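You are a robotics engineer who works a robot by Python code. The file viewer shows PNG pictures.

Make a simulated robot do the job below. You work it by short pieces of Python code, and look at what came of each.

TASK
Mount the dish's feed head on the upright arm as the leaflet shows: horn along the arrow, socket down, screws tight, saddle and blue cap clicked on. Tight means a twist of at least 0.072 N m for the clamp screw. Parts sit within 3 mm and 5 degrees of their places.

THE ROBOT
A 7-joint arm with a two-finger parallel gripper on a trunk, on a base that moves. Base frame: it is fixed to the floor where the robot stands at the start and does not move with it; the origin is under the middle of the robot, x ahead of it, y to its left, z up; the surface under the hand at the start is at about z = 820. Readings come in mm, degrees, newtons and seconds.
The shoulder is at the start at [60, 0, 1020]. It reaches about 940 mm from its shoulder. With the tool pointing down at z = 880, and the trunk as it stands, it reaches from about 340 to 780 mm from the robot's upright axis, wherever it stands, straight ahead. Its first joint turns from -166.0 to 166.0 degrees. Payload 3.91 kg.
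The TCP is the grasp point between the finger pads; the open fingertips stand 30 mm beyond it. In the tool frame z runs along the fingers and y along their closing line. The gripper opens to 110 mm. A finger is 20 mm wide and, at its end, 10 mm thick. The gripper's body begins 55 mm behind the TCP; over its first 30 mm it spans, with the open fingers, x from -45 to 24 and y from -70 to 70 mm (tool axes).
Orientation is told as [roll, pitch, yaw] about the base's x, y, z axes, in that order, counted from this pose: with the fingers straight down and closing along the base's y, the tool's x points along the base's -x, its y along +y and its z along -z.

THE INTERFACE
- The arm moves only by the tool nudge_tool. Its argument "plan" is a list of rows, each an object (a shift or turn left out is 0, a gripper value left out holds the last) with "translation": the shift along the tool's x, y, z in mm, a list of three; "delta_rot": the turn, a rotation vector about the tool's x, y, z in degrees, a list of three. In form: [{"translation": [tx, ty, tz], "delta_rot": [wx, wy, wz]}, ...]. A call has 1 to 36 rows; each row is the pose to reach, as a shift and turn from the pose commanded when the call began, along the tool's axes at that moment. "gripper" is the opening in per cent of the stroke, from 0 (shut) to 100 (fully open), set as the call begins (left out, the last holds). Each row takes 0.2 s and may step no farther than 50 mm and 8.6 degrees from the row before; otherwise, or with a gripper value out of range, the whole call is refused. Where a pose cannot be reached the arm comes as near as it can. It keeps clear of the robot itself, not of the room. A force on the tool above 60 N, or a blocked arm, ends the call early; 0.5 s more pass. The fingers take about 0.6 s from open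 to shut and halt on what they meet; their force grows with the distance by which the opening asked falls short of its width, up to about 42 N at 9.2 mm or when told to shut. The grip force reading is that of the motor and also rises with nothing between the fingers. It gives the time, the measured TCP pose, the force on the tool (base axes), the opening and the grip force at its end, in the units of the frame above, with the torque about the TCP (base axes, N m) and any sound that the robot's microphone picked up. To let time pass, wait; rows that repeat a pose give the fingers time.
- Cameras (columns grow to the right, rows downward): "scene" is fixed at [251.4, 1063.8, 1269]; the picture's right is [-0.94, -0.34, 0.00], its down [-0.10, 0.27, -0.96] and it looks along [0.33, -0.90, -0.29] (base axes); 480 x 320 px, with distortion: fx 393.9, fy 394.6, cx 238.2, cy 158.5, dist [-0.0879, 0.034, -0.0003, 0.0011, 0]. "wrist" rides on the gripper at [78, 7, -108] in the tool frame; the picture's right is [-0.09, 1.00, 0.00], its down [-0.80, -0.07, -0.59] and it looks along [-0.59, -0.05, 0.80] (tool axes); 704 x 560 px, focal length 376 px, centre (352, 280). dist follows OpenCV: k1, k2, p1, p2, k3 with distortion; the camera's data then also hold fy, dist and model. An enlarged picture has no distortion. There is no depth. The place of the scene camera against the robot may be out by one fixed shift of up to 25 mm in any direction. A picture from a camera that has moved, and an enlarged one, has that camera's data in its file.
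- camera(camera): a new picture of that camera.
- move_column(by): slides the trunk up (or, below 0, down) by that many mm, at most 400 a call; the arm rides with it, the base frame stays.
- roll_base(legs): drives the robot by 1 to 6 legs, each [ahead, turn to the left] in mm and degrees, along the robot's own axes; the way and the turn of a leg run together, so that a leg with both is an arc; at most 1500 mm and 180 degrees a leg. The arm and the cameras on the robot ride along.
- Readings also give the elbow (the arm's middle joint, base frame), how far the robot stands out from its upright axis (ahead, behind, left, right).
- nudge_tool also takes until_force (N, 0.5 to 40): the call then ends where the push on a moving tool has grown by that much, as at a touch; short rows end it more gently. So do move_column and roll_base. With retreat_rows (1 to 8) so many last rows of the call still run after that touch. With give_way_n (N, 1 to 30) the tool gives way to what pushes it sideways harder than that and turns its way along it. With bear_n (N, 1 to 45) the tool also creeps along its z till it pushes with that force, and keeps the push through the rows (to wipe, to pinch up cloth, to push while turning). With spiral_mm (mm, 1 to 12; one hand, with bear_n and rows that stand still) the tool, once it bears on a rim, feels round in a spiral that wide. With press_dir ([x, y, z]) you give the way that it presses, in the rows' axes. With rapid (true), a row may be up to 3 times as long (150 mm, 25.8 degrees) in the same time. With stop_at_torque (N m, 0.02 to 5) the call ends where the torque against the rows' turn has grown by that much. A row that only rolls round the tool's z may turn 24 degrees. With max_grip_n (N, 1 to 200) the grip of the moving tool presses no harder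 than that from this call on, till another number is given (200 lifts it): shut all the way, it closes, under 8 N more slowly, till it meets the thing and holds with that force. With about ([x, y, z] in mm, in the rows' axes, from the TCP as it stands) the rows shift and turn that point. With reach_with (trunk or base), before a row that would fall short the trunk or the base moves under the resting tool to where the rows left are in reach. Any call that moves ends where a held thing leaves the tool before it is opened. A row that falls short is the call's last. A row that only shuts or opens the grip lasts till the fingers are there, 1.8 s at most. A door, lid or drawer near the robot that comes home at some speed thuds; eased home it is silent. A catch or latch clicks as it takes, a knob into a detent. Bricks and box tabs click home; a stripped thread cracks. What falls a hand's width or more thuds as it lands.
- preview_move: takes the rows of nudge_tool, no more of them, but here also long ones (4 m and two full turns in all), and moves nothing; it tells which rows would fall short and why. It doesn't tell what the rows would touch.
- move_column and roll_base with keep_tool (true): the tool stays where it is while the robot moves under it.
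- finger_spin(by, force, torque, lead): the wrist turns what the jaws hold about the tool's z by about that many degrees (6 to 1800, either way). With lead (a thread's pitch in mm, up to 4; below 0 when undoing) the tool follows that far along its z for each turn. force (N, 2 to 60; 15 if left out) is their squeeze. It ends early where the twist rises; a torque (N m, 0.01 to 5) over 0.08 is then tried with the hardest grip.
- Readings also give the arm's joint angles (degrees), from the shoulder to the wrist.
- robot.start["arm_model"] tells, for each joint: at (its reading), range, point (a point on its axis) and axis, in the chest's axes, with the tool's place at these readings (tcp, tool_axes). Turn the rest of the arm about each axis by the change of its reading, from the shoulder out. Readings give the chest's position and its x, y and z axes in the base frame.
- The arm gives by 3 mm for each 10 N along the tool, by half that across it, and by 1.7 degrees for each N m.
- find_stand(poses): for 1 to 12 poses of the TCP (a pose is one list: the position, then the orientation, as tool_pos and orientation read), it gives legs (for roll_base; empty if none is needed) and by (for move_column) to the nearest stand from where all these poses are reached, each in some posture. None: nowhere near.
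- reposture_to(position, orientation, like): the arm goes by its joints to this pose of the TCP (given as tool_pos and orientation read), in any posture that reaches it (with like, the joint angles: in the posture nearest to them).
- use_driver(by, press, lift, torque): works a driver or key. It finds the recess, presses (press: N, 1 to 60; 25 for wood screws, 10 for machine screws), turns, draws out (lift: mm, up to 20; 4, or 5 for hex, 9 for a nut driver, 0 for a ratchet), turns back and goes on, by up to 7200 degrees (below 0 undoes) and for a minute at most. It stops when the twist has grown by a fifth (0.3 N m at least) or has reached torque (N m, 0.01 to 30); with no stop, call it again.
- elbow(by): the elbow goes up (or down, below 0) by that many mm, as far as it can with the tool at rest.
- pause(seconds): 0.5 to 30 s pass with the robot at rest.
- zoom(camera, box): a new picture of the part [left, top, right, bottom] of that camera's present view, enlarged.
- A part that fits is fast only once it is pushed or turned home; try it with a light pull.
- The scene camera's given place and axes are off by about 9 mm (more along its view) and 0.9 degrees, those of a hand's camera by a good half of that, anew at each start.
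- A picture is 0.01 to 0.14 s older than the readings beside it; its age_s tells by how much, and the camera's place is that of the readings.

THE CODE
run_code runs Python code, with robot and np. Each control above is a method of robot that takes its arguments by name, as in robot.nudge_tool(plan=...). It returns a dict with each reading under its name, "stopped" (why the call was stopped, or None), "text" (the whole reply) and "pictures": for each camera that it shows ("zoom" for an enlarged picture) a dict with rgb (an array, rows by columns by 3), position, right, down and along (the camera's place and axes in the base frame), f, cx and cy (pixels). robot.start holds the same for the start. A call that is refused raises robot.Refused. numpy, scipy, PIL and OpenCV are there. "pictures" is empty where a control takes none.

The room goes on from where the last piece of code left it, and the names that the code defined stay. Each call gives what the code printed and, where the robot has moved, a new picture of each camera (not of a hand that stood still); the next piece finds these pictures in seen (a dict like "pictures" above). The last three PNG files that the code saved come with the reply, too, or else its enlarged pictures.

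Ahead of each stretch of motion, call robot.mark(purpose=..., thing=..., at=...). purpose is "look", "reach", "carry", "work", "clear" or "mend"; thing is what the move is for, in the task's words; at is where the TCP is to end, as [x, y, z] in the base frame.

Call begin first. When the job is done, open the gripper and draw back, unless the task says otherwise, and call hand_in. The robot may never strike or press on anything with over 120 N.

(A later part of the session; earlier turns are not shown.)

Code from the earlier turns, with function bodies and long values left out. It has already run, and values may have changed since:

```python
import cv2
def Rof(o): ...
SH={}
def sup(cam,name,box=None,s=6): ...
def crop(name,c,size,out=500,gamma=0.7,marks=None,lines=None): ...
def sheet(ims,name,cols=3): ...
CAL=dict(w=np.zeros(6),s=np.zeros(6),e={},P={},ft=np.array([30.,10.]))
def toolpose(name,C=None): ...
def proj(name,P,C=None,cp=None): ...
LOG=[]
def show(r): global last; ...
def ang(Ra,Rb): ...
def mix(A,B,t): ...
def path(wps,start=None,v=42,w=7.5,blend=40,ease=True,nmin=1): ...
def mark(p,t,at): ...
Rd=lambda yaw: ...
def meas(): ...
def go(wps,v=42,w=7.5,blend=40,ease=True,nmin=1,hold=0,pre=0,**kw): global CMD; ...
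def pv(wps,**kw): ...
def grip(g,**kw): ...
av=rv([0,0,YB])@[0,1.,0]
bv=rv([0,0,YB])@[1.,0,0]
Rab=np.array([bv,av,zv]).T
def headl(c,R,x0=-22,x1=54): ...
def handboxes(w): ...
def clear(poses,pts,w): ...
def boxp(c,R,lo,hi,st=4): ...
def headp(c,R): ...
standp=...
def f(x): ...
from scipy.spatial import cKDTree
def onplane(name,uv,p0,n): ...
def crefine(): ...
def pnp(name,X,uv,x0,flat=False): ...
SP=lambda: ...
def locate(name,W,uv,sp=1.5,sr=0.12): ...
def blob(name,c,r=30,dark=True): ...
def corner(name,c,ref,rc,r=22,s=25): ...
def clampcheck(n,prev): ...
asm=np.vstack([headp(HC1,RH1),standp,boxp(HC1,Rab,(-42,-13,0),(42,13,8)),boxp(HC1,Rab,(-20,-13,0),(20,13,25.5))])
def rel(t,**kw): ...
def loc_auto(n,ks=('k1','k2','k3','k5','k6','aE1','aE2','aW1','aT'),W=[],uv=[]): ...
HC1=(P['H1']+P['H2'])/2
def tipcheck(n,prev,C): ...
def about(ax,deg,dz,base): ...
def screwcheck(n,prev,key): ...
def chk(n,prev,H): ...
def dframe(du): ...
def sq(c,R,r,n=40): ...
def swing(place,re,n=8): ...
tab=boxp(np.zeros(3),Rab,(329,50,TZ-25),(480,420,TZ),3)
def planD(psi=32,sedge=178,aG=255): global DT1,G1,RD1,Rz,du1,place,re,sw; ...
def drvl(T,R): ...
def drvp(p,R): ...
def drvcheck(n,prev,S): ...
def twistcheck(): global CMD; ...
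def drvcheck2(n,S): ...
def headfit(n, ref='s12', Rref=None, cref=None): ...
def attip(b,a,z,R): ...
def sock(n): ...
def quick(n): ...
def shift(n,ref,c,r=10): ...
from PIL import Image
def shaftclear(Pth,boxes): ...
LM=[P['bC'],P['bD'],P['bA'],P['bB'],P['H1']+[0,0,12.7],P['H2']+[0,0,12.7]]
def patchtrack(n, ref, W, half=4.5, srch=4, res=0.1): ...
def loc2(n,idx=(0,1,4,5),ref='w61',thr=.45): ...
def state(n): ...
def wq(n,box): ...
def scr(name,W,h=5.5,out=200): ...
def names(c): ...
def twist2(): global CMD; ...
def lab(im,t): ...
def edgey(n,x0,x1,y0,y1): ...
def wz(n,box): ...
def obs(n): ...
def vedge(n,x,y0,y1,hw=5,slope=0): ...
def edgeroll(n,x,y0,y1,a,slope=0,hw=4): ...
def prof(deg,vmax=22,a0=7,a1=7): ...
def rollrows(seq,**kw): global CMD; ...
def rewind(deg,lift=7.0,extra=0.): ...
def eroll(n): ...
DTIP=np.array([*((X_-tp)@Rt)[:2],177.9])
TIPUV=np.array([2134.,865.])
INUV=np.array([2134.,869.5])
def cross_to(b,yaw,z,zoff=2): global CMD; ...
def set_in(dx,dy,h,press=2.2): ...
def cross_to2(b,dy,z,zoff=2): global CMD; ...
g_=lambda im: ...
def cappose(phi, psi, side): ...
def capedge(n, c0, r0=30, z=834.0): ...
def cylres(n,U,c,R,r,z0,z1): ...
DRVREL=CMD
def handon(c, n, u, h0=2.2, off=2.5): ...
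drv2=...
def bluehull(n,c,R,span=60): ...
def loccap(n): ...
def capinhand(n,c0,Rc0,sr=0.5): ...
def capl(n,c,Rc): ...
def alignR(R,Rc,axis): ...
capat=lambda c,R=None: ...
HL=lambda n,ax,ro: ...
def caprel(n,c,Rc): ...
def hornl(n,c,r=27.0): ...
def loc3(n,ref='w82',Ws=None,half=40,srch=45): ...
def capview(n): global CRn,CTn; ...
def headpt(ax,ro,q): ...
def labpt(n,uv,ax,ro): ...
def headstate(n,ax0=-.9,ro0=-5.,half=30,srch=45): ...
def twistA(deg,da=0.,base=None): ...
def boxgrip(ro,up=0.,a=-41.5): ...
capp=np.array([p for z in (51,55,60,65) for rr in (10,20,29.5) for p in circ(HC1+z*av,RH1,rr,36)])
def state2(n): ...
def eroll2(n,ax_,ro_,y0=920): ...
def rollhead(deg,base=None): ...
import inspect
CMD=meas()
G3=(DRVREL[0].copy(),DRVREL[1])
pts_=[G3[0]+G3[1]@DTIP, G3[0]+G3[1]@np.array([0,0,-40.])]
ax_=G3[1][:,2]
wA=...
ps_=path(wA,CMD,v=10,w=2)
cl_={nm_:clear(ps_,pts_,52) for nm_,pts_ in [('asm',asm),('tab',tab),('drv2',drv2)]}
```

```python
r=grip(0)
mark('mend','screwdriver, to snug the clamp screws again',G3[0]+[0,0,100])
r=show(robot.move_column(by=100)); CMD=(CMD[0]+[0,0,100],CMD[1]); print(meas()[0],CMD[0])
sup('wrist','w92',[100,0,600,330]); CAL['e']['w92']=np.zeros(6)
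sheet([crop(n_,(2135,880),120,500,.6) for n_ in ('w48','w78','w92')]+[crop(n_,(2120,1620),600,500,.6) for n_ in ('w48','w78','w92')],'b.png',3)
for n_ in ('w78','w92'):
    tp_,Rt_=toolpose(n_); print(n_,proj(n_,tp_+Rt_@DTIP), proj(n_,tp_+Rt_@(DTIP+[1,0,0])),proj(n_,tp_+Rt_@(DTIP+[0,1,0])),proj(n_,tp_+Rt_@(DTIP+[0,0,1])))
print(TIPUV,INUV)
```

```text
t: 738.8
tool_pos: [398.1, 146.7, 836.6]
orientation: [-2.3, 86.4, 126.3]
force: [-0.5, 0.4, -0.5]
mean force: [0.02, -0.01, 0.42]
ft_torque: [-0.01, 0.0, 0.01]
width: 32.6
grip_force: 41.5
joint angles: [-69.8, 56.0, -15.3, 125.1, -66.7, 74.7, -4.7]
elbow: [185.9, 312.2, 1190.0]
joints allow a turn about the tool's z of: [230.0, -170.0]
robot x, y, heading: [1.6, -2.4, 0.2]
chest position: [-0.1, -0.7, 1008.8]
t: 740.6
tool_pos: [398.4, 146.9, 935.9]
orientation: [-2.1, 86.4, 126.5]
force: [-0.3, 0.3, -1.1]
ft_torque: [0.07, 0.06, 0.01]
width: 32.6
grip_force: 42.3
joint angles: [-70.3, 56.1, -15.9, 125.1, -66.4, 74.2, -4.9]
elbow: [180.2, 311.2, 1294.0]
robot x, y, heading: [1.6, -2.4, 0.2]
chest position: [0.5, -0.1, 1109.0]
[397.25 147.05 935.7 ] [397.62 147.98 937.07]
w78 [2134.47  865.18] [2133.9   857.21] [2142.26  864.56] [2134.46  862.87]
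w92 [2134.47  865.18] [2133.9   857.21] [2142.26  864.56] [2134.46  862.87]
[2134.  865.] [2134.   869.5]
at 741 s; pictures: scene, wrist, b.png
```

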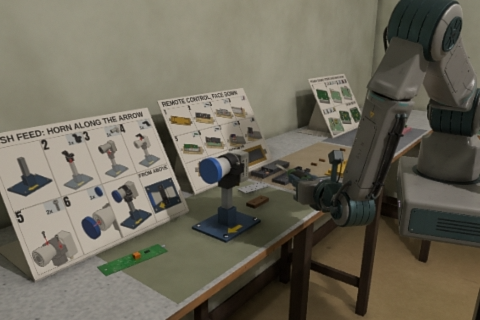

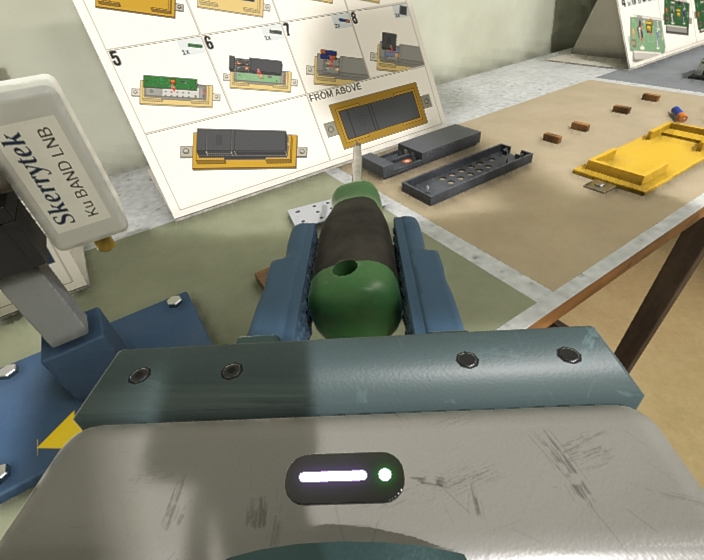

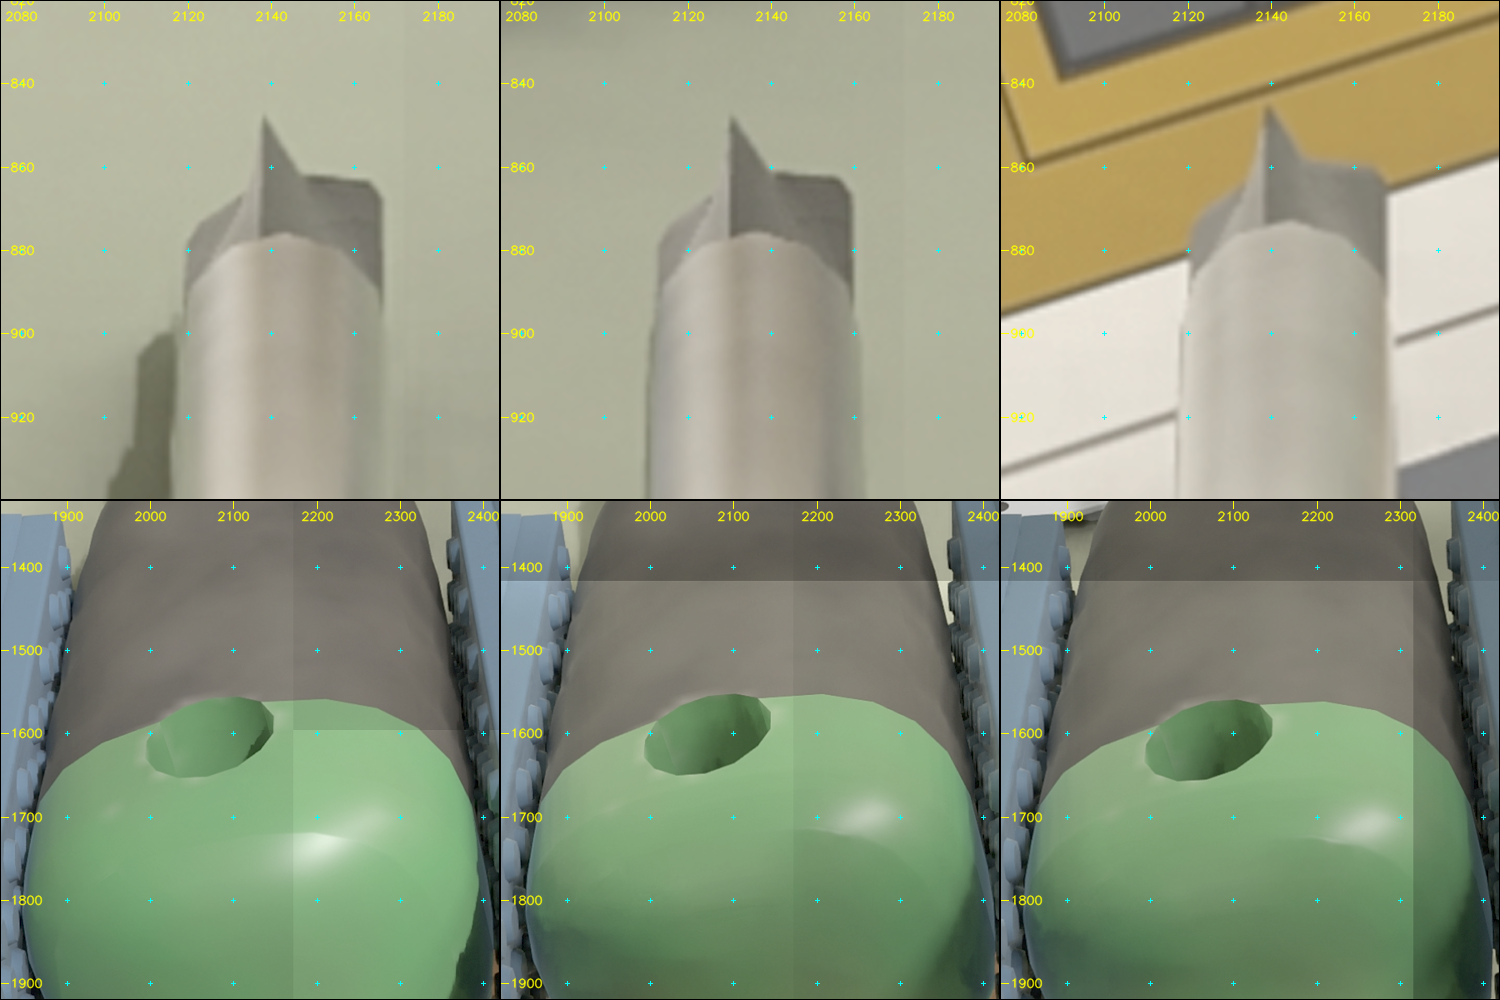

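```python
DTIP_OLD=DTIP.copy(); DTIP=np.array([-1.1,1.07,177.5])
endF=attip(32.9,0,16.0,Rd(-12))
Rv1=Rd(8)
wF=[(np.array([440,165,1140.]),mix(CMD,(CMD[0],Rv1),.55)[1]),(np.array([510,192,1203.]),Rv1),attip(30,0,44,Rd(-10)),endF]
ps_=path(wF,CMD,v=8,w=2,blend=30)
def drvpts(p,R): 
    zs=np.arange(-40,178,4.); return p+np.outer(zs,R[:,2]), np.where(zs<85,18,3.2)
obst=cKDTree(np.vstack([asm,standp,capp]))
mn=[]
for p_,R_ in ps_:
    q_,rr_=drvpts(p_,R_); mn.append((obst.query(q_)[0]-rr_).min())
print(np.round(mn,0)); print('tip z min',min((p_+R_@DTIP)[2] for p_,R_ in ps_))
print(clear(ps_,np.vstack([asm,standp,capp]),33))
pv(wF,blend=30)
print(np.round([(p_+R_@DTIP-HC1)@Rab for p_,R_ in ps_[::6]],0))
```

```text
[104. 104. 104. 104. 104. 103. 103. 103. 102. 102. 101. 101. 100.  99.  99.  98.  98.  98.  98.  98.  99.  99. 100. 101. 102. 103. 105. 106. 108. 109. 111.
 112. 114. 115. 116. 117. 117. 117. 116. 116. 115. 114. 113. 112. 110. 109. 107. 106. 104. 103. 101.  99.  95.  91.  87.  83.  78.  73.  69.  64.  59.  54.
  49.  44.  40.  36.  32.  29.  27.  25.  23.  22.  22.  22.  21.  19.  18.  17.  15.  13.  10.   8.   8.   7.]
tip z min 926.2863823450768
[ 63.1  105.59 155.78 141.79  87.65  84.92 123.47 126.19]
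23 every row is in reach
[[   8. -226.  -53.]
 [  -1. -238.  -37.]
 [ -12. -245.  -22.]
 [ -25. -247.   -9.]
 [ -38. -244.    3.]
 [ -50. -235.   15.]
 [ -61. -220.   26.]
 [ -66. -197.   29.]
 [ -68. -169.   27.]
 [ -66. -138.   28.]
 [ -60. -103.   32.]
 [ -49.  -67.   40.]
 [ -18.  -32.   45.]
 [  21.   -6.   42.]]
at 741 s; pictures: scene, wrist
```

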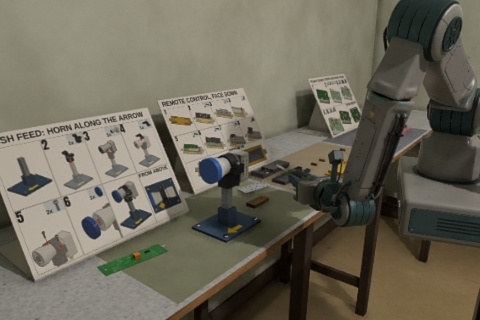

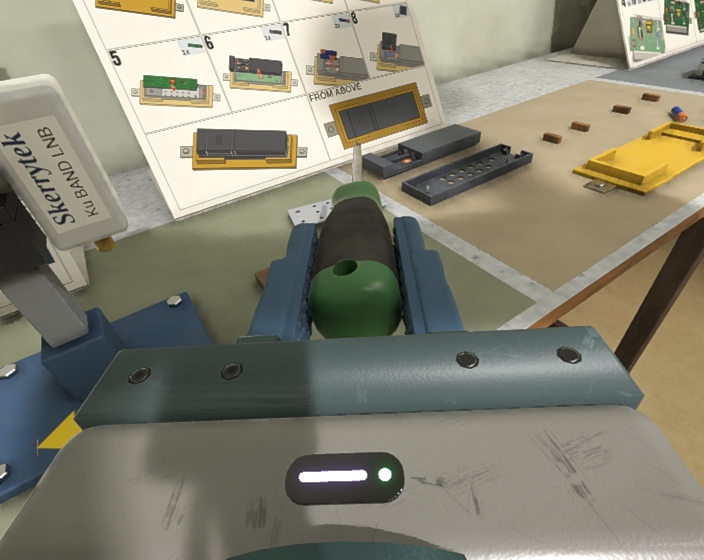

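```python
endF=attip(32.9,0,17.5,Rd(-12))
wF=[(np.array([440,165,1140.]),mix(CMD,(CMD[0],Rv1),.55)[1]),(np.array([510,192,1210.]),Rv1),attip(34,0,52,Rd(-11)),endF]
mark('mend','far clamp screw',endF[0])
r=go(wF,v=30,w=7.5,blend=30,hold=1)
sup('wrist','w93',[100,0,480,220]); CAL['e']['w93']=np.zeros(6)
q_=loc2('w93')
quick('t52'); state2('t52'); print(eroll2('t52',-1.2,0,y0=930))
tp_,Rt_=toolpose('w93'); FS=HC1+Rab@[32.9,0,11.6]
sheet([crop('w93',(2143,890),200,600,.6,marks=[proj('w93',FS),proj('w93',tp_+Rt_@DTIP)]),crop('t52',(1300,925),80,600,.6)],'b.png',2)
```

```text
rows 25
t: 745.7
tool_pos: [599.9, 212.7, 1175.6]
orientation: [0.1, 0.0, -11.9]
force: [0.8, 1.1, -0.9]
ft_torque: [0.0, 0.02, -0.04]
width: 32.6
grip_force: 41.7
joint angles: [-38.1, 33.2, -27.6, 70.6, 15.1, 79.5, 23.6]
elbow: [257.9, 130.5, 1407.7]
joints allow a turn about the tool's z of: [170.0, -210.0]
robot x, y, heading: [1.6, -2.4, 0.2]
chest position: [0.7, -0.1, 1108.2]
aim [ 598.26  214.49 1174.36] [  0.   0. -12.] meas [ 599.18  213.95 1175.16] [  0.1    0.01 -11.92]
[0.24, 0.09, 0.38, 0.31]
Traceback (most recent call last):
  File "code109", line 17, in loc2
    print(sc); locate(n,W,U,sp=2,sr=.2); tp,Rt=toolpose(n); q=(tp+Rt@DTIP-HC1)@Rab; print('tip',q); return q
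               ~~~~~~^^^^^^^^^^^^^^^^^^
  File "code43", line 5, in locate
    s=least_squares(f,np.zeros(6)); CAL['e'][name]=s.x; print('locate',s.x,'res',s.fun[:-6].round(1))
  File "code43", line 4, in f
    CAL['e'][name]=e; return np.concatenate([(proj(name,np.array(W))-np.array(uv)).ravel(),e/np.array([sp]*3+[sr]*3)])
                                              ~~~~^^^^^^^^^^^^^^^^^^
  File "code8", line 36, in proj
    d=SH[name]; o,Rc=cp or campose(name,C); q=(np.asarray(P,float)-o)@Rc
                                               ~~~~~~~~~~~~~~~~~~~^~
ValueError: operands could not be broadcast together with shapes (0,) (3,)
at 746 s; pictures: scene, wrist, 2614_zoom.png, 2615_zoom.png, 2616_zoom.png
```

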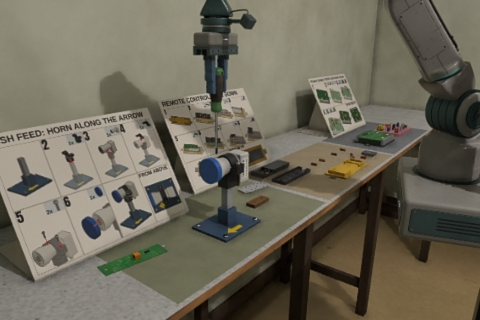

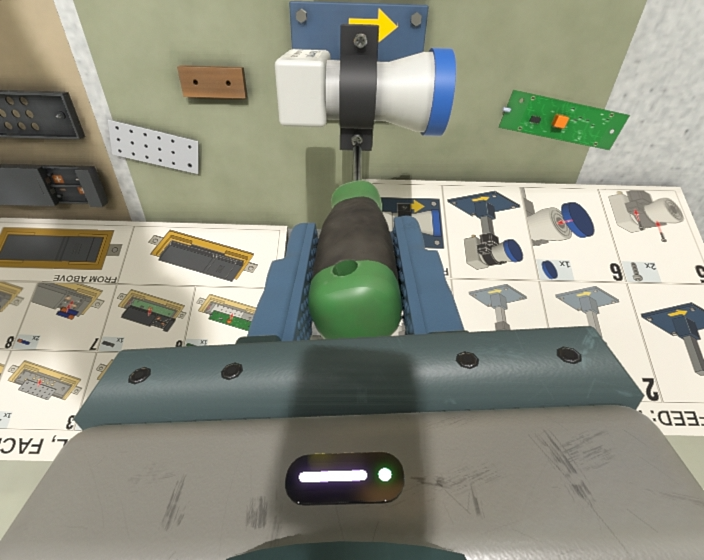

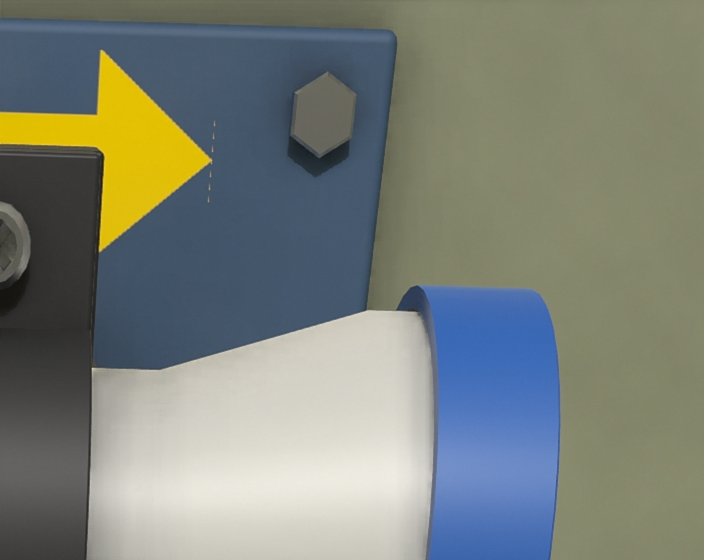

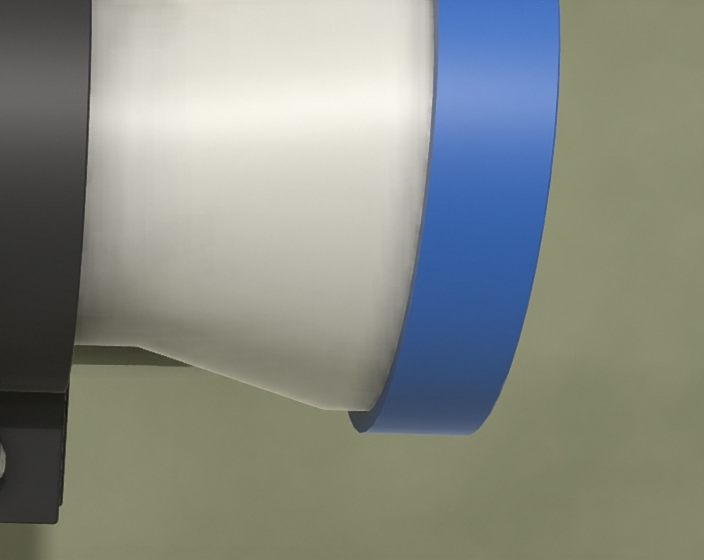

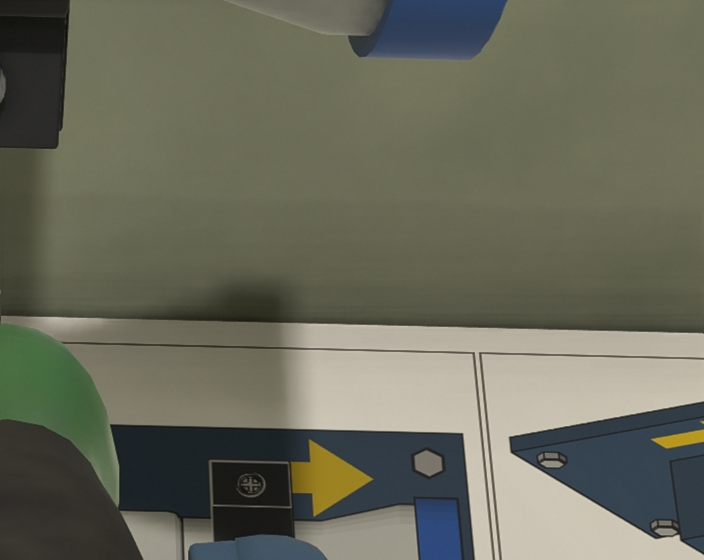

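```python
CAL['e']['w93']=np.zeros(6)
quick('t52'); state2('t52'); print(eroll2('t52',-1.2,0,y0=930))
tp_,Rt_=toolpose('w93'); FS=HC1+Rab@[32.9,0,11.6]; NS=HC1+Rab@[-32.9,0,11.9]
print('tip',(tp_+Rt_@DTIP-HC1)@Rab)
for W_ in (FS,NS,LM[2],LM[3]): print(proj('w93',W_))
sheet([crop('w93',(2143,860),140,500,.6,marks=[proj('w93',FS),proj('w93',tp_+Rt_@DTIP)]),crop('w93',proj('w93',NS),140,500,.6,marks=[proj('w93',NS)]),crop('t52',(1300,925),80,500,.6),
 crop('w93',proj('w93',LM[2]),140,500,.6,marks=[proj('w93',LM[2])]),crop('w93',proj('w93',LM[3]),140,500,.6,marks=[proj('w93',LM[3])])],'b.png',3)
```

```text
t52 t 745.7 socket edge 1438.00 far top 941.73 near top 973.86
(0.37, 0.05, [1492.0, 1490.4])
tip [33.4   0.49 18.11]
[2138.94  843.71]
[2159.    245.59]
[1803.01   93.24]
[2494.63  114.08]
at 746 s; pictures: b.png
```

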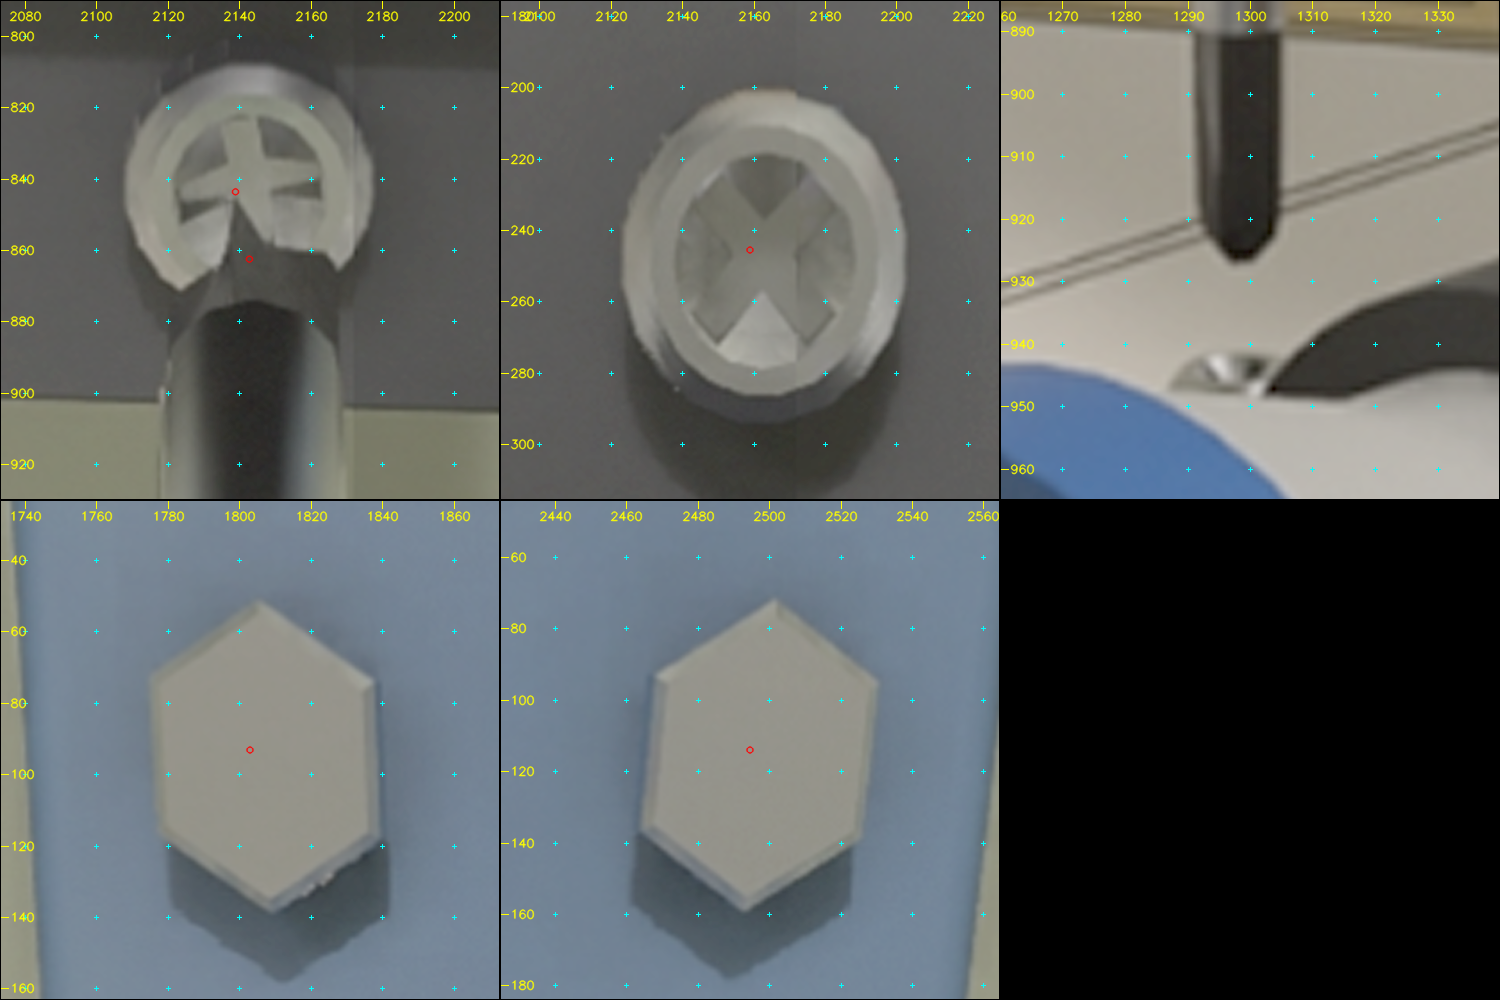

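```python
locate('w93',[FS,NS,LM[2],LM[3]],[(2143,843.5),(2162.3,248.5),(1807.3,94.8),(2497.7,115)],sp=2,sr=.2)
tp_,Rt_=toolpose('w93'); d_=(FS-(tp_+Rt_@DTIP))@Rt_; print('screw - tip, tool axes',d_)
def snug(d,pre,deg,stop=0.17,press=2.2,step=3.):
    global CMD
    dx,dy,h=[float(x) for x in d]; zi=h+3.3+press
    seq=[(h*.45,pre*.6),(h-1.2,pre),(h+1.5,pre),(zi-1,pre)]+[(zi,pre+a) for a in np.arange(step,deg+.1,step)]
    pl=[dict(translation=[dx,dy,float(z)],delta_rot=[0,0,float(a)]) for z,a in seq]
    r=show(robot.nudge_tool(plan=pl,about=[float(x) for x in DTIP],stop_at_torque=stop))
    pl=[dict(translation=[0,0,-z],delta_rot=[0,0,-a]) for z,a in ((3.,2.),(8.,3.),(12.,3.))]
    r2=robot.nudge_tool(plan=pl,about=[float(x) for x in DTIP])
    p_=np.array(r['tool_pos']); print('tip in',(p_+Rof(r['orientation'])@DTIP-HC1)@Rab)
    show(r2); CMD=meas(); return r,r2
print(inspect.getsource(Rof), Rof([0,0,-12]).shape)
assert np.abs(d_[:2]).max()<1.5 and 5<d_[2]<7.5
mark('mend','far clamp screw',attip(32.9,0,8.3,Rd(-37))[0])
rA,rB=snug([d_[0],d_[1],6.1],4,21)
quick('t53'); state2('t53'); print(eroll2('t53',-1.2,0,y0=930))
sup('wrist','w94',[240,0,480,180]); CAL['e']['w94']=np.zeros(6)
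Image.fromarray(np.vstack([np.hstack([scr(n_,LM[i_],7,300) for n_ in ['w93','w94']]) for i_ in (4,5)]).astype(np.uint8)).save('cmp.png')
```

```text
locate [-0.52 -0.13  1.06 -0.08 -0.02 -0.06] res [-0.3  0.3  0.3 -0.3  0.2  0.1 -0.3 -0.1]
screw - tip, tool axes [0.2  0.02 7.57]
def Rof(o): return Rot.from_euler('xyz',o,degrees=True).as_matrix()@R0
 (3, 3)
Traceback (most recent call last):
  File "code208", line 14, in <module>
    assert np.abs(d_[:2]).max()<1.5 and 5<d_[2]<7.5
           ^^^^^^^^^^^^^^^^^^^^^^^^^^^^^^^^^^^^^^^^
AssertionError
at 746 s; pictures: none, as the robot has not moved
```

```python
mark('mend','far clamp screw',attip(32.9,0,8.3,Rd(-37))[0])
rA,rB=snug([0.15,0.0,7.2],4,21)
quick('t53'); state2('t53'); print(eroll2('t53',-1.2,0,y0=930))
sup('wrist','w94',[240,0,480,180]); CAL['e']['w94']=np.zeros(6)
Image.fromarray(np.vstack([np.hstack([scr(n_,LM[i_],7,300) for n_ in ['w93','w94']]) for i_ in (4,5)]).astype(np.uint8)).save('cmp.png')
```

```text
t: 748.4
tool_pos: [597.2, 212.4, 1166.0]
orientation: [0.6, 0.1, -36.8]
force: [0.8, 0.5, 7.2]
ft_torque: [0.13, -0.15, 0.04]
width: 32.6
grip_force: 41.9
joint angles: [-40.7, 34.0, -32.0, 72.5, 18.1, 78.0, 46.3]
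elbow: [253.6, 140.8, 1404.2]
joints allow a turn about the tool's z of: [140.0, -240.0]
robot x, y, heading: [1.6, -2.4, 0.2]
chest position: [-0.3, -0.0, 1107.1]
tip in [33.25 -0.97  9.16]
t: 749.4
tool_pos: [597.4, 214.8, 1172.9]
orientation: [0.0, -0.1, -34.1]
force: [0.2, 0.5, -0.3]
ft_torque: [-0.02, -0.02, -0.01]
width: 32.6
grip_force: 41.7
joint angles: [-40.6, 33.8, -31.5, 71.0, 17.1, 79.6, 44.5]
elbow: [255.0, 141.9, 1403.1]
joints allow a turn about the tool's z of: [150.0, -240.0]
robot x, y, heading: [1.6, -2.4, 0.2]
chest position: [-0.1, 0.7, 1108.2]
t53 t 749.4 socket edge 1438.44 far top 941.45 near top 973.83
(0.32, 0.05, [1492.6, 1490.9])
at 750 s; pictures: scene, wrist, cmp.png
```

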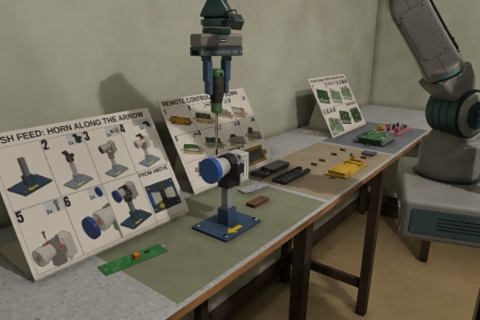

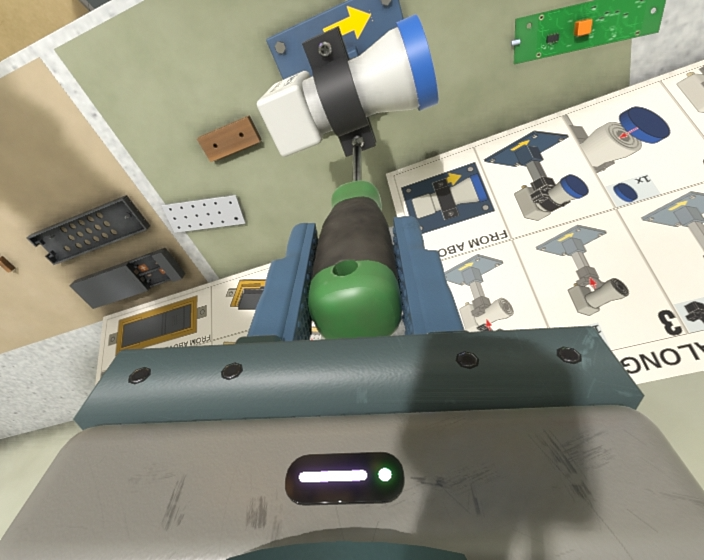

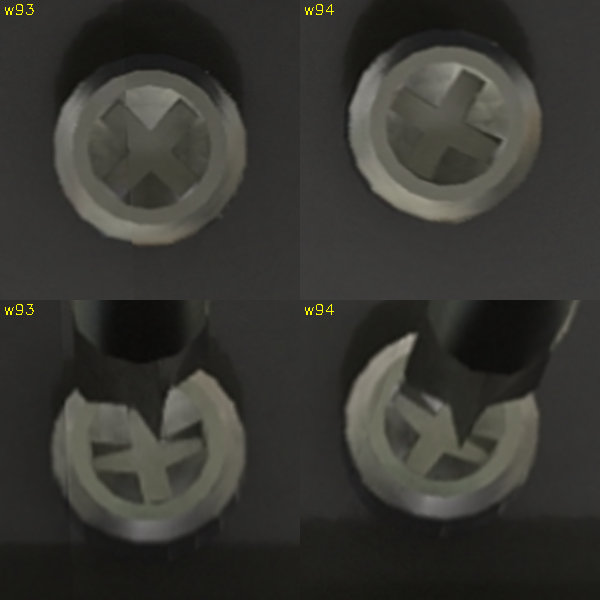

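```python
tn=[k for k in SH if k[0]=='t' and k[1:].isdigit()]
print(tn)
for n_ in tn[-14:]:
    print(n_,'far %.2f %.2f'%(edgey(n_,1298,1301,936,944),edgey(n_,1294,1303,936,944)),'near %.2f'%edgey(n_,1424,1427,967,977))
ims_=[crop(n_,(1297,944),24,300,.6) for n_ in tn[-8:]]+[crop(n_,(1425,977),30,300,.6) for n_ in tn[-8:]]
sheet(ims_,'a.png',4)
def enh(im): 
    im=im.astype(float); return (np.clip(im/90,0,1)**.8*255).astype(np.uint8)
Image.fromarray(np.vstack([np.hstack([enh(scr(n_,LM[i_],7,500)) for n_ in ['w88','w90']]) for i_ in (4,5)])).save('cmp.png')
```

```text
['t1', 't2', 't3', 't4', 't5', 't6', 't7', 't8', 't9', 't10', 't11', 't12', 't13', 't14', 't15', 't16', 't17', 't18', 't19', 't20', 't21', 't23', 't24', 't25', 't26', 't27', 't28', 't29', 't30', 't31', 't32', 't33', 't34', 't35', 't36', 't37', 't38', 't39', 't40', 't41', 't42', 't43', 't44', 't45', 't46', 't47', 't48', 't49', 't50', 't51', 't52', 't53']
t40 far 940.50 940.58 near 973.13
t41 far nan nan near 973.15
t42 far 940.00 940.74 near 973.15
t43 far 939.67 nan near 973.19
t44 far 940.33 nan near 973.16
t45 far 940.67 940.89 near 973.18
t46 far 941.72 941.76 near 973.13
t47 far 941.58 941.80 near 973.10
t48 far 941.76 941.92 near 973.23
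t49 far 941.87 942.05 near 973.15
t50 far 941.87 942.04 near 973.19
t51 far 941.79 941.92 near 974.03
t52 far 941.73 941.53 near 973.86
t53 far 941.45 941.75 near 973.83
at 750 s; pictures: a.png, cmp.png
```

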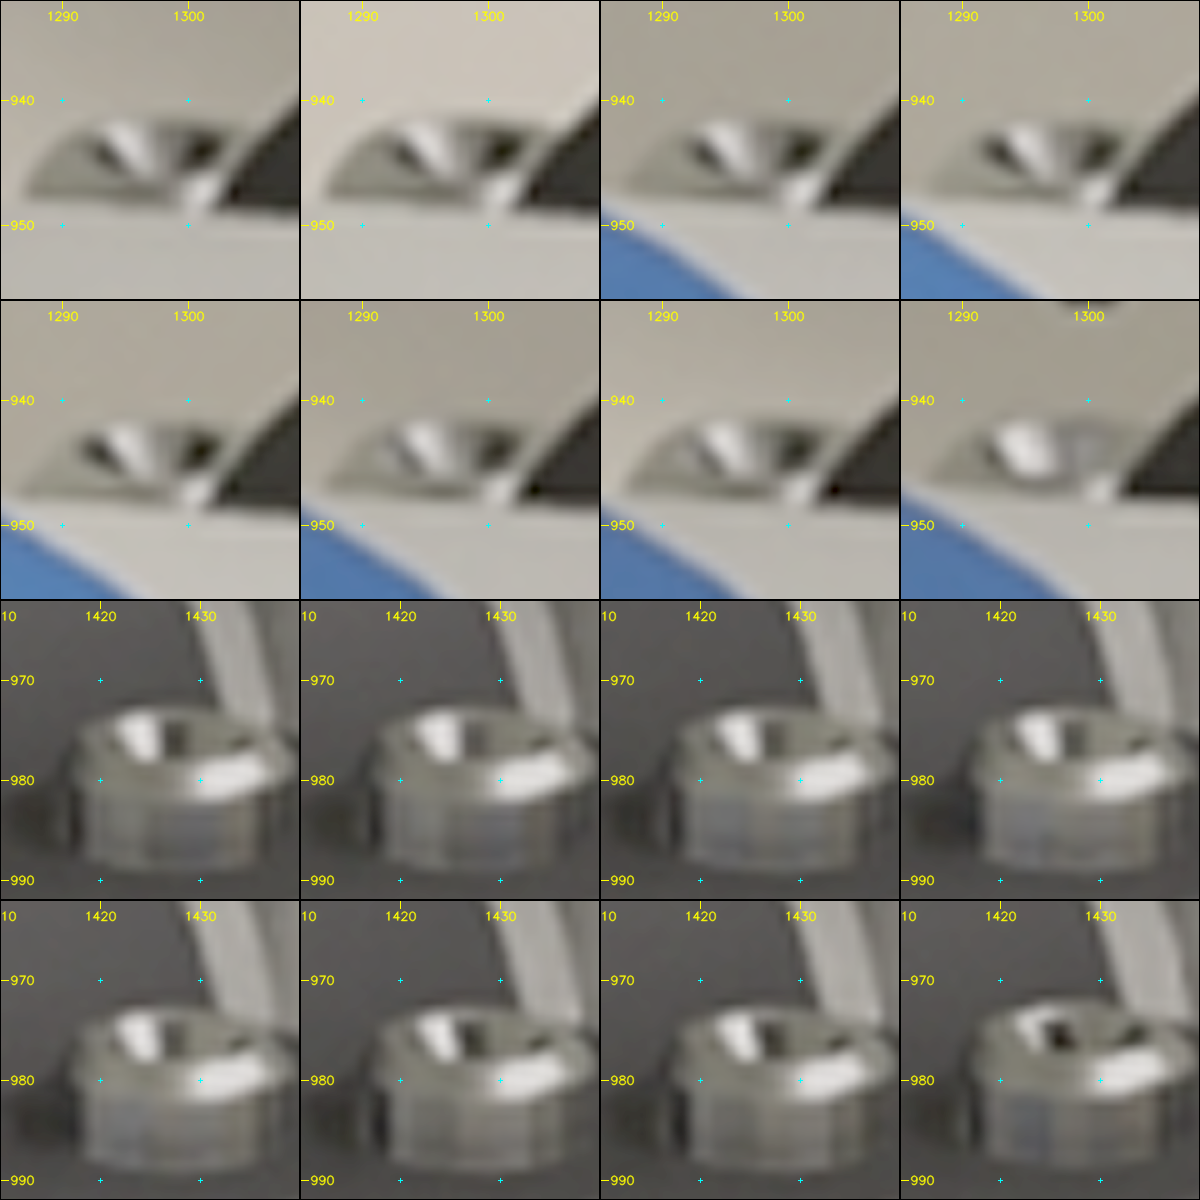

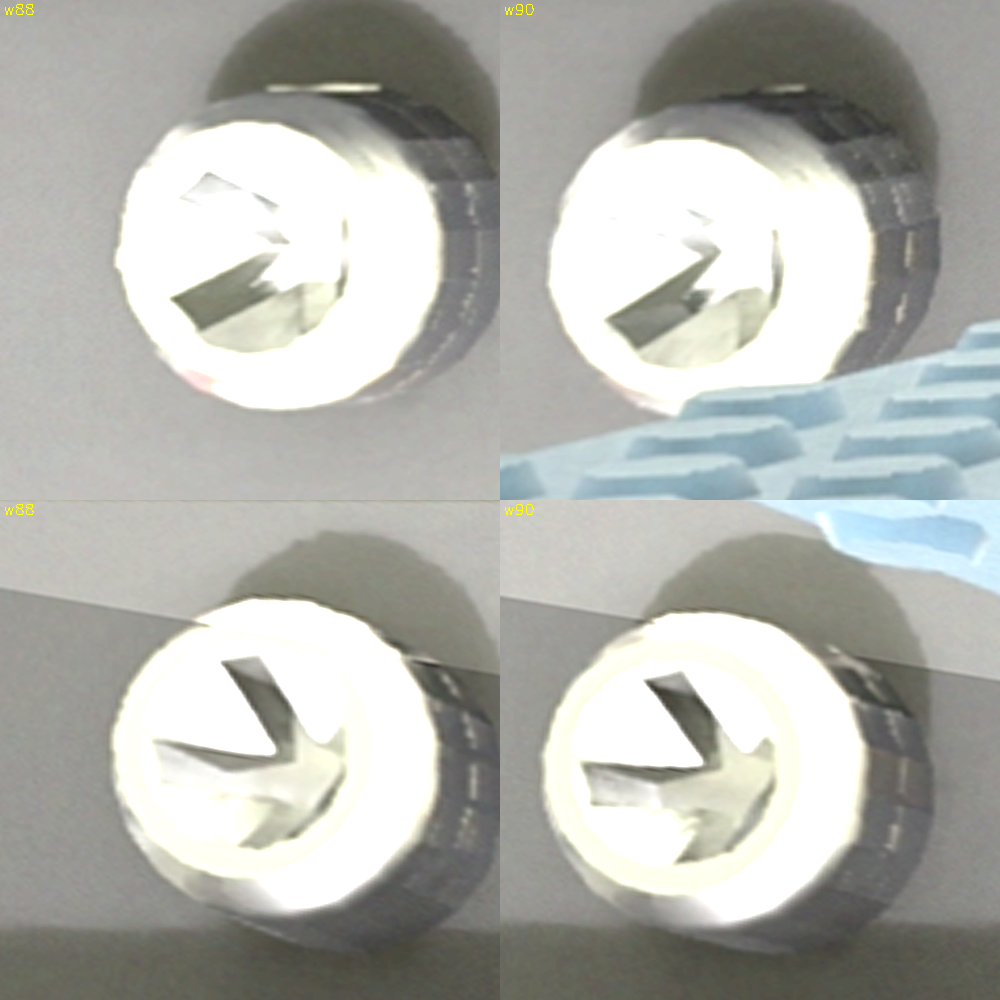

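```python
wn=[k for k in SH if k[0]=='w' and k[1:].isdigit() and 60<=int(k[1:])<=78]
def logidx(n_):
    d_=[np.linalg.norm(np.array(r_['tool_pos'])-SH[n_]['tp'])+np.abs(np.array(r_['orientation'])-SH[n_]['to']).sum() for r_ in LOG]; return int(np.argmin(d_))
print([(n_,logidx(n_)) for n_ in wn])
wn=[n_ for n_ in wn if n_!='w78'][-12:]
rows_=[]
for grp in (wn[:6],wn[6:]):
    for i_ in (4,5): rows_.append(np.hstack([scr(n_,LM[i_],8,260) for n_ in grp]))
Image.fromarray(np.vstack(rows_).astype(np.uint8)).save('cmp.png')
for n_ in tn[-24:-12]:
    print(n_,'far %.2f'%(edgey(n_,1298,1301,936,944)),'near %.2f'%edgey(n_,1424,1427,967,977))
sheet([crop(n_,(1425,977),30,200,.6) for n_ in tn[-22:-10]]+[crop(n_,(1297,944),24,200,.6) for n_ in tn[-22:-10]],'a.png',6); print(tn[-22:-10])
```

```text
[('w60', 79), ('w62', 81), ('w61', 80), ('w63', 83), ('w64', 84), ('w65', 85), ('w66', 86), ('w67', 89), ('w68', 90), ('w69', 92), ('w70', 96), ('w71', 102), ('w72', 105), ('w73', 108), ('w74', 113), ('w75', 119), ('w76', 120), ('w77', 121), ('w78', 141)]
t30 far 941.00 near 969.83
t31 far 941.26 near 969.99
t32 far 941.25 near 969.94
t33 far 941.26 near 969.95
t34 far 941.28 near 970.01
t35 far 941.22 near 975.55
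t36 far 941.29 near 971.49
t37 far 941.26 near 973.77
t38 far 941.14 near 971.60
t39 far 942.06 near 973.36
t40 far 940.50 near 973.13
t41 far nan near 973.15
['t32', 't33', 't34', 't35', 't36', 't37', 't38', 't39', 't40', 't41', 't42', 't43']
at 750 s; pictures: cmp.png, a.png
```

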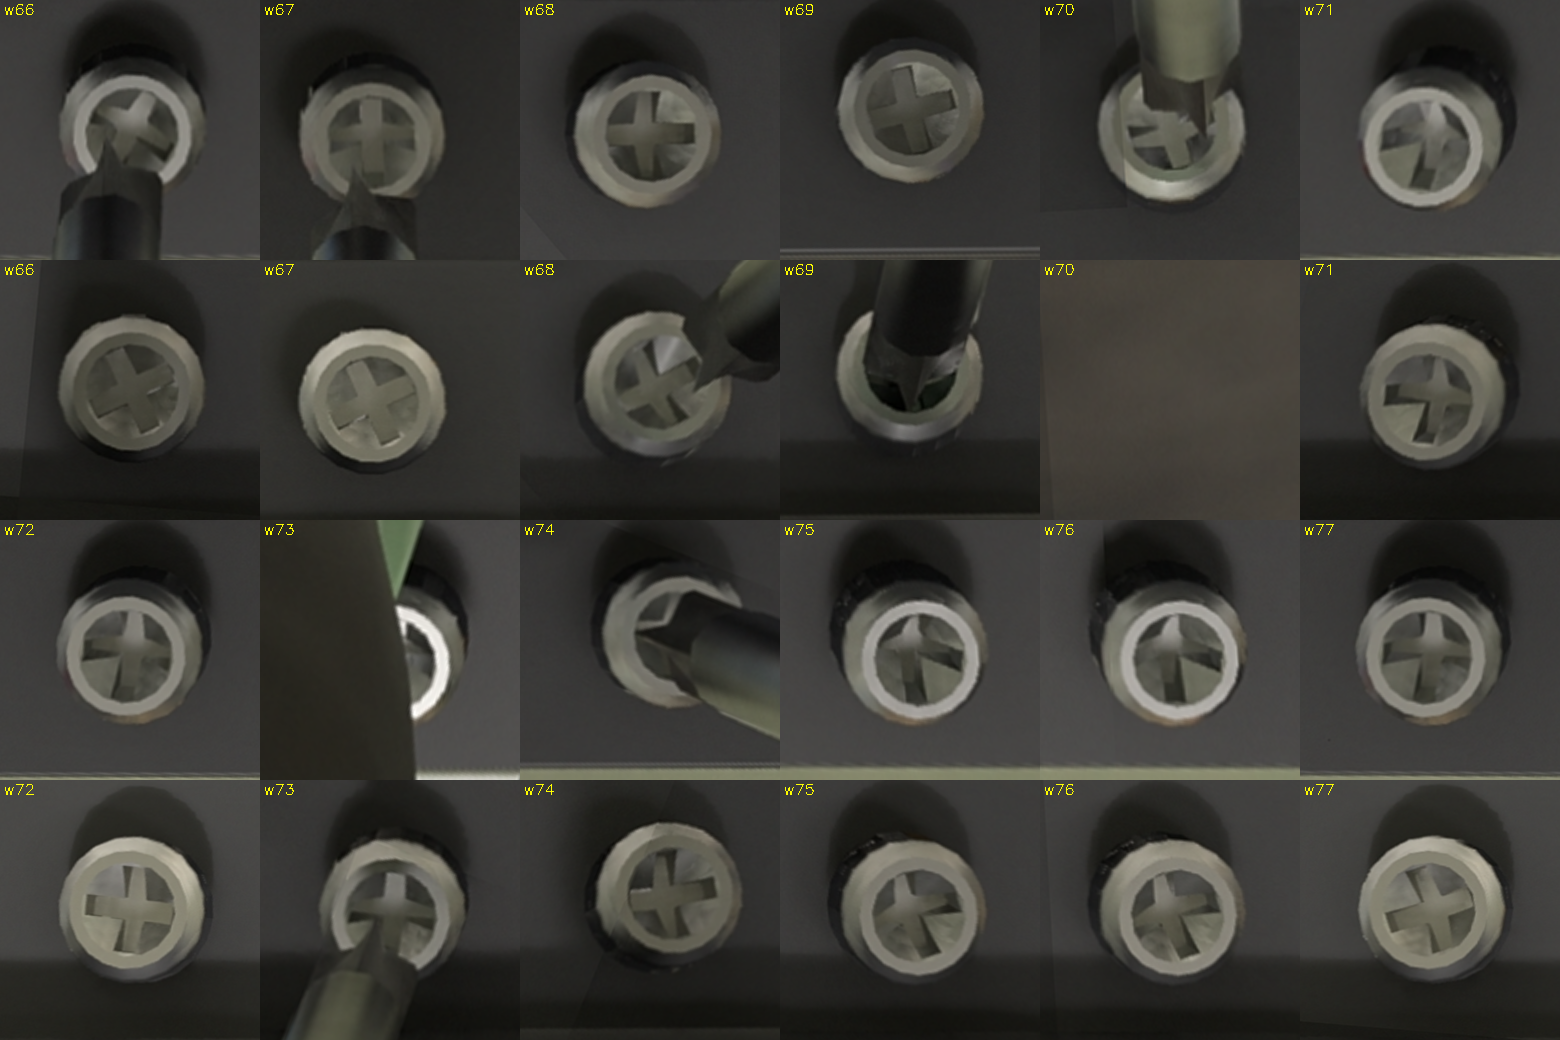

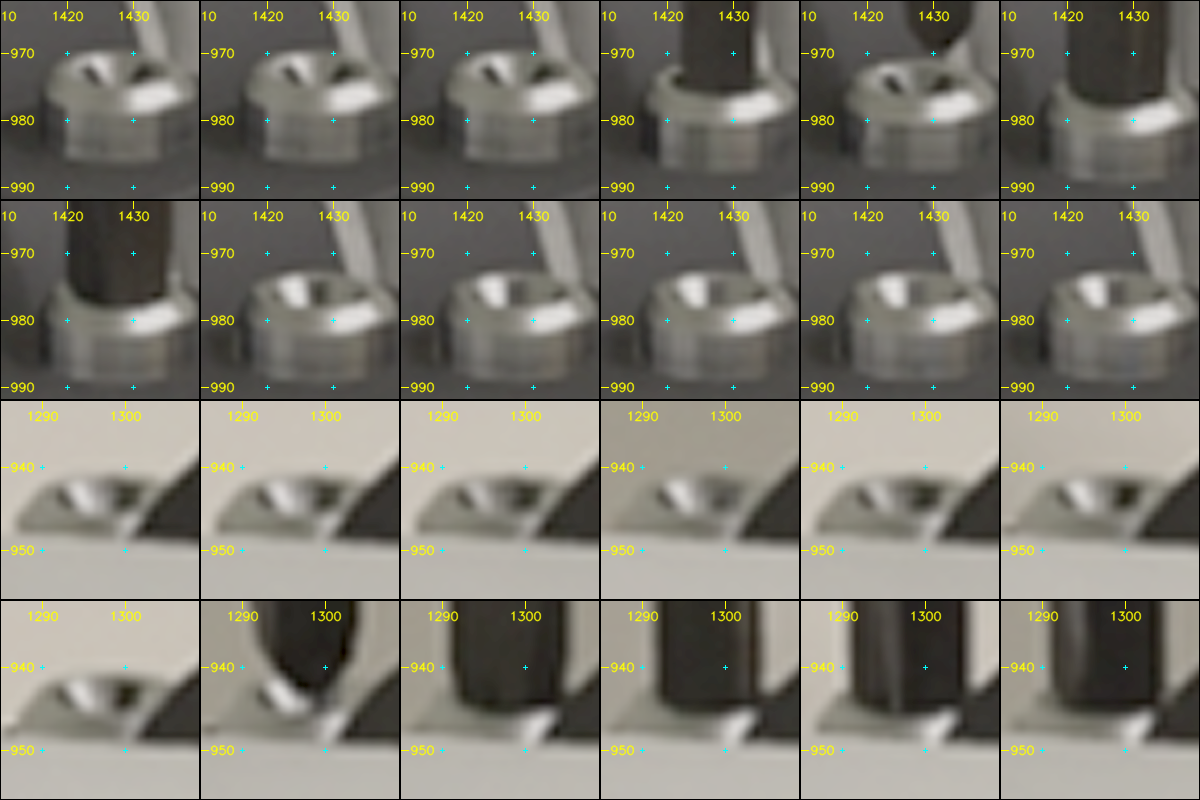

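```python
def polar(n_,W,r0,r1):
    th_=np.radians(np.arange(0,360,1.)); rr_=np.linspace(r0,r1,6)
    # angle CW (seen from above) from bv
    Q=W+rr_[:,None,None]*(np.cos(th_)[None,:,None]*bv-np.sin(th_)[None,:,None]*av)
    uv=proj(n_,Q).astype(np.float32)-.5
    return cv2.remap(cv2.cvtColor(SH[n_]['rgb'],cv2.COLOR_RGB2GRAY),uv[...,0],uv[...,1],cv2.INTER_LINEAR).astype(float).mean(0)
tp_,Rt_=toolpose('w94'); FS=HC1+Rab@[32.9,0,11.7]; NS=HC1+Rab@[-32.9,0,12.2]
print('tip',(tp_+Rt_@DTIP-HC1)@Rab)
for W_ in (FS,NS,LM[2],LM[3]): print(proj('w94',W_))
sheet([crop('w94',(2143,860),140,500,.6,marks=[proj('w94',FS),proj('w94',tp_+Rt_@DTIP)]),crop('w94',proj('w94',NS),140,500,.6,marks=[proj('w94',NS)]),crop('t53',(1300,925),80,500,.6),
 crop('w94',proj('w94',LM[2]),140,500,.6,marks=[proj('w94',LM[2])]),crop('w94',proj('w94',LM[3]),140,500,.6,marks=[proj('w94',LM[3])])],'b.png',3)
```

```text
tip [33.4  -0.13 17.47]
[2142.35  845.28]
[1943.32  289.35]
[1676.16  278.94]
[2312.02  -15.58]
at 750 s; pictures: b.png
```

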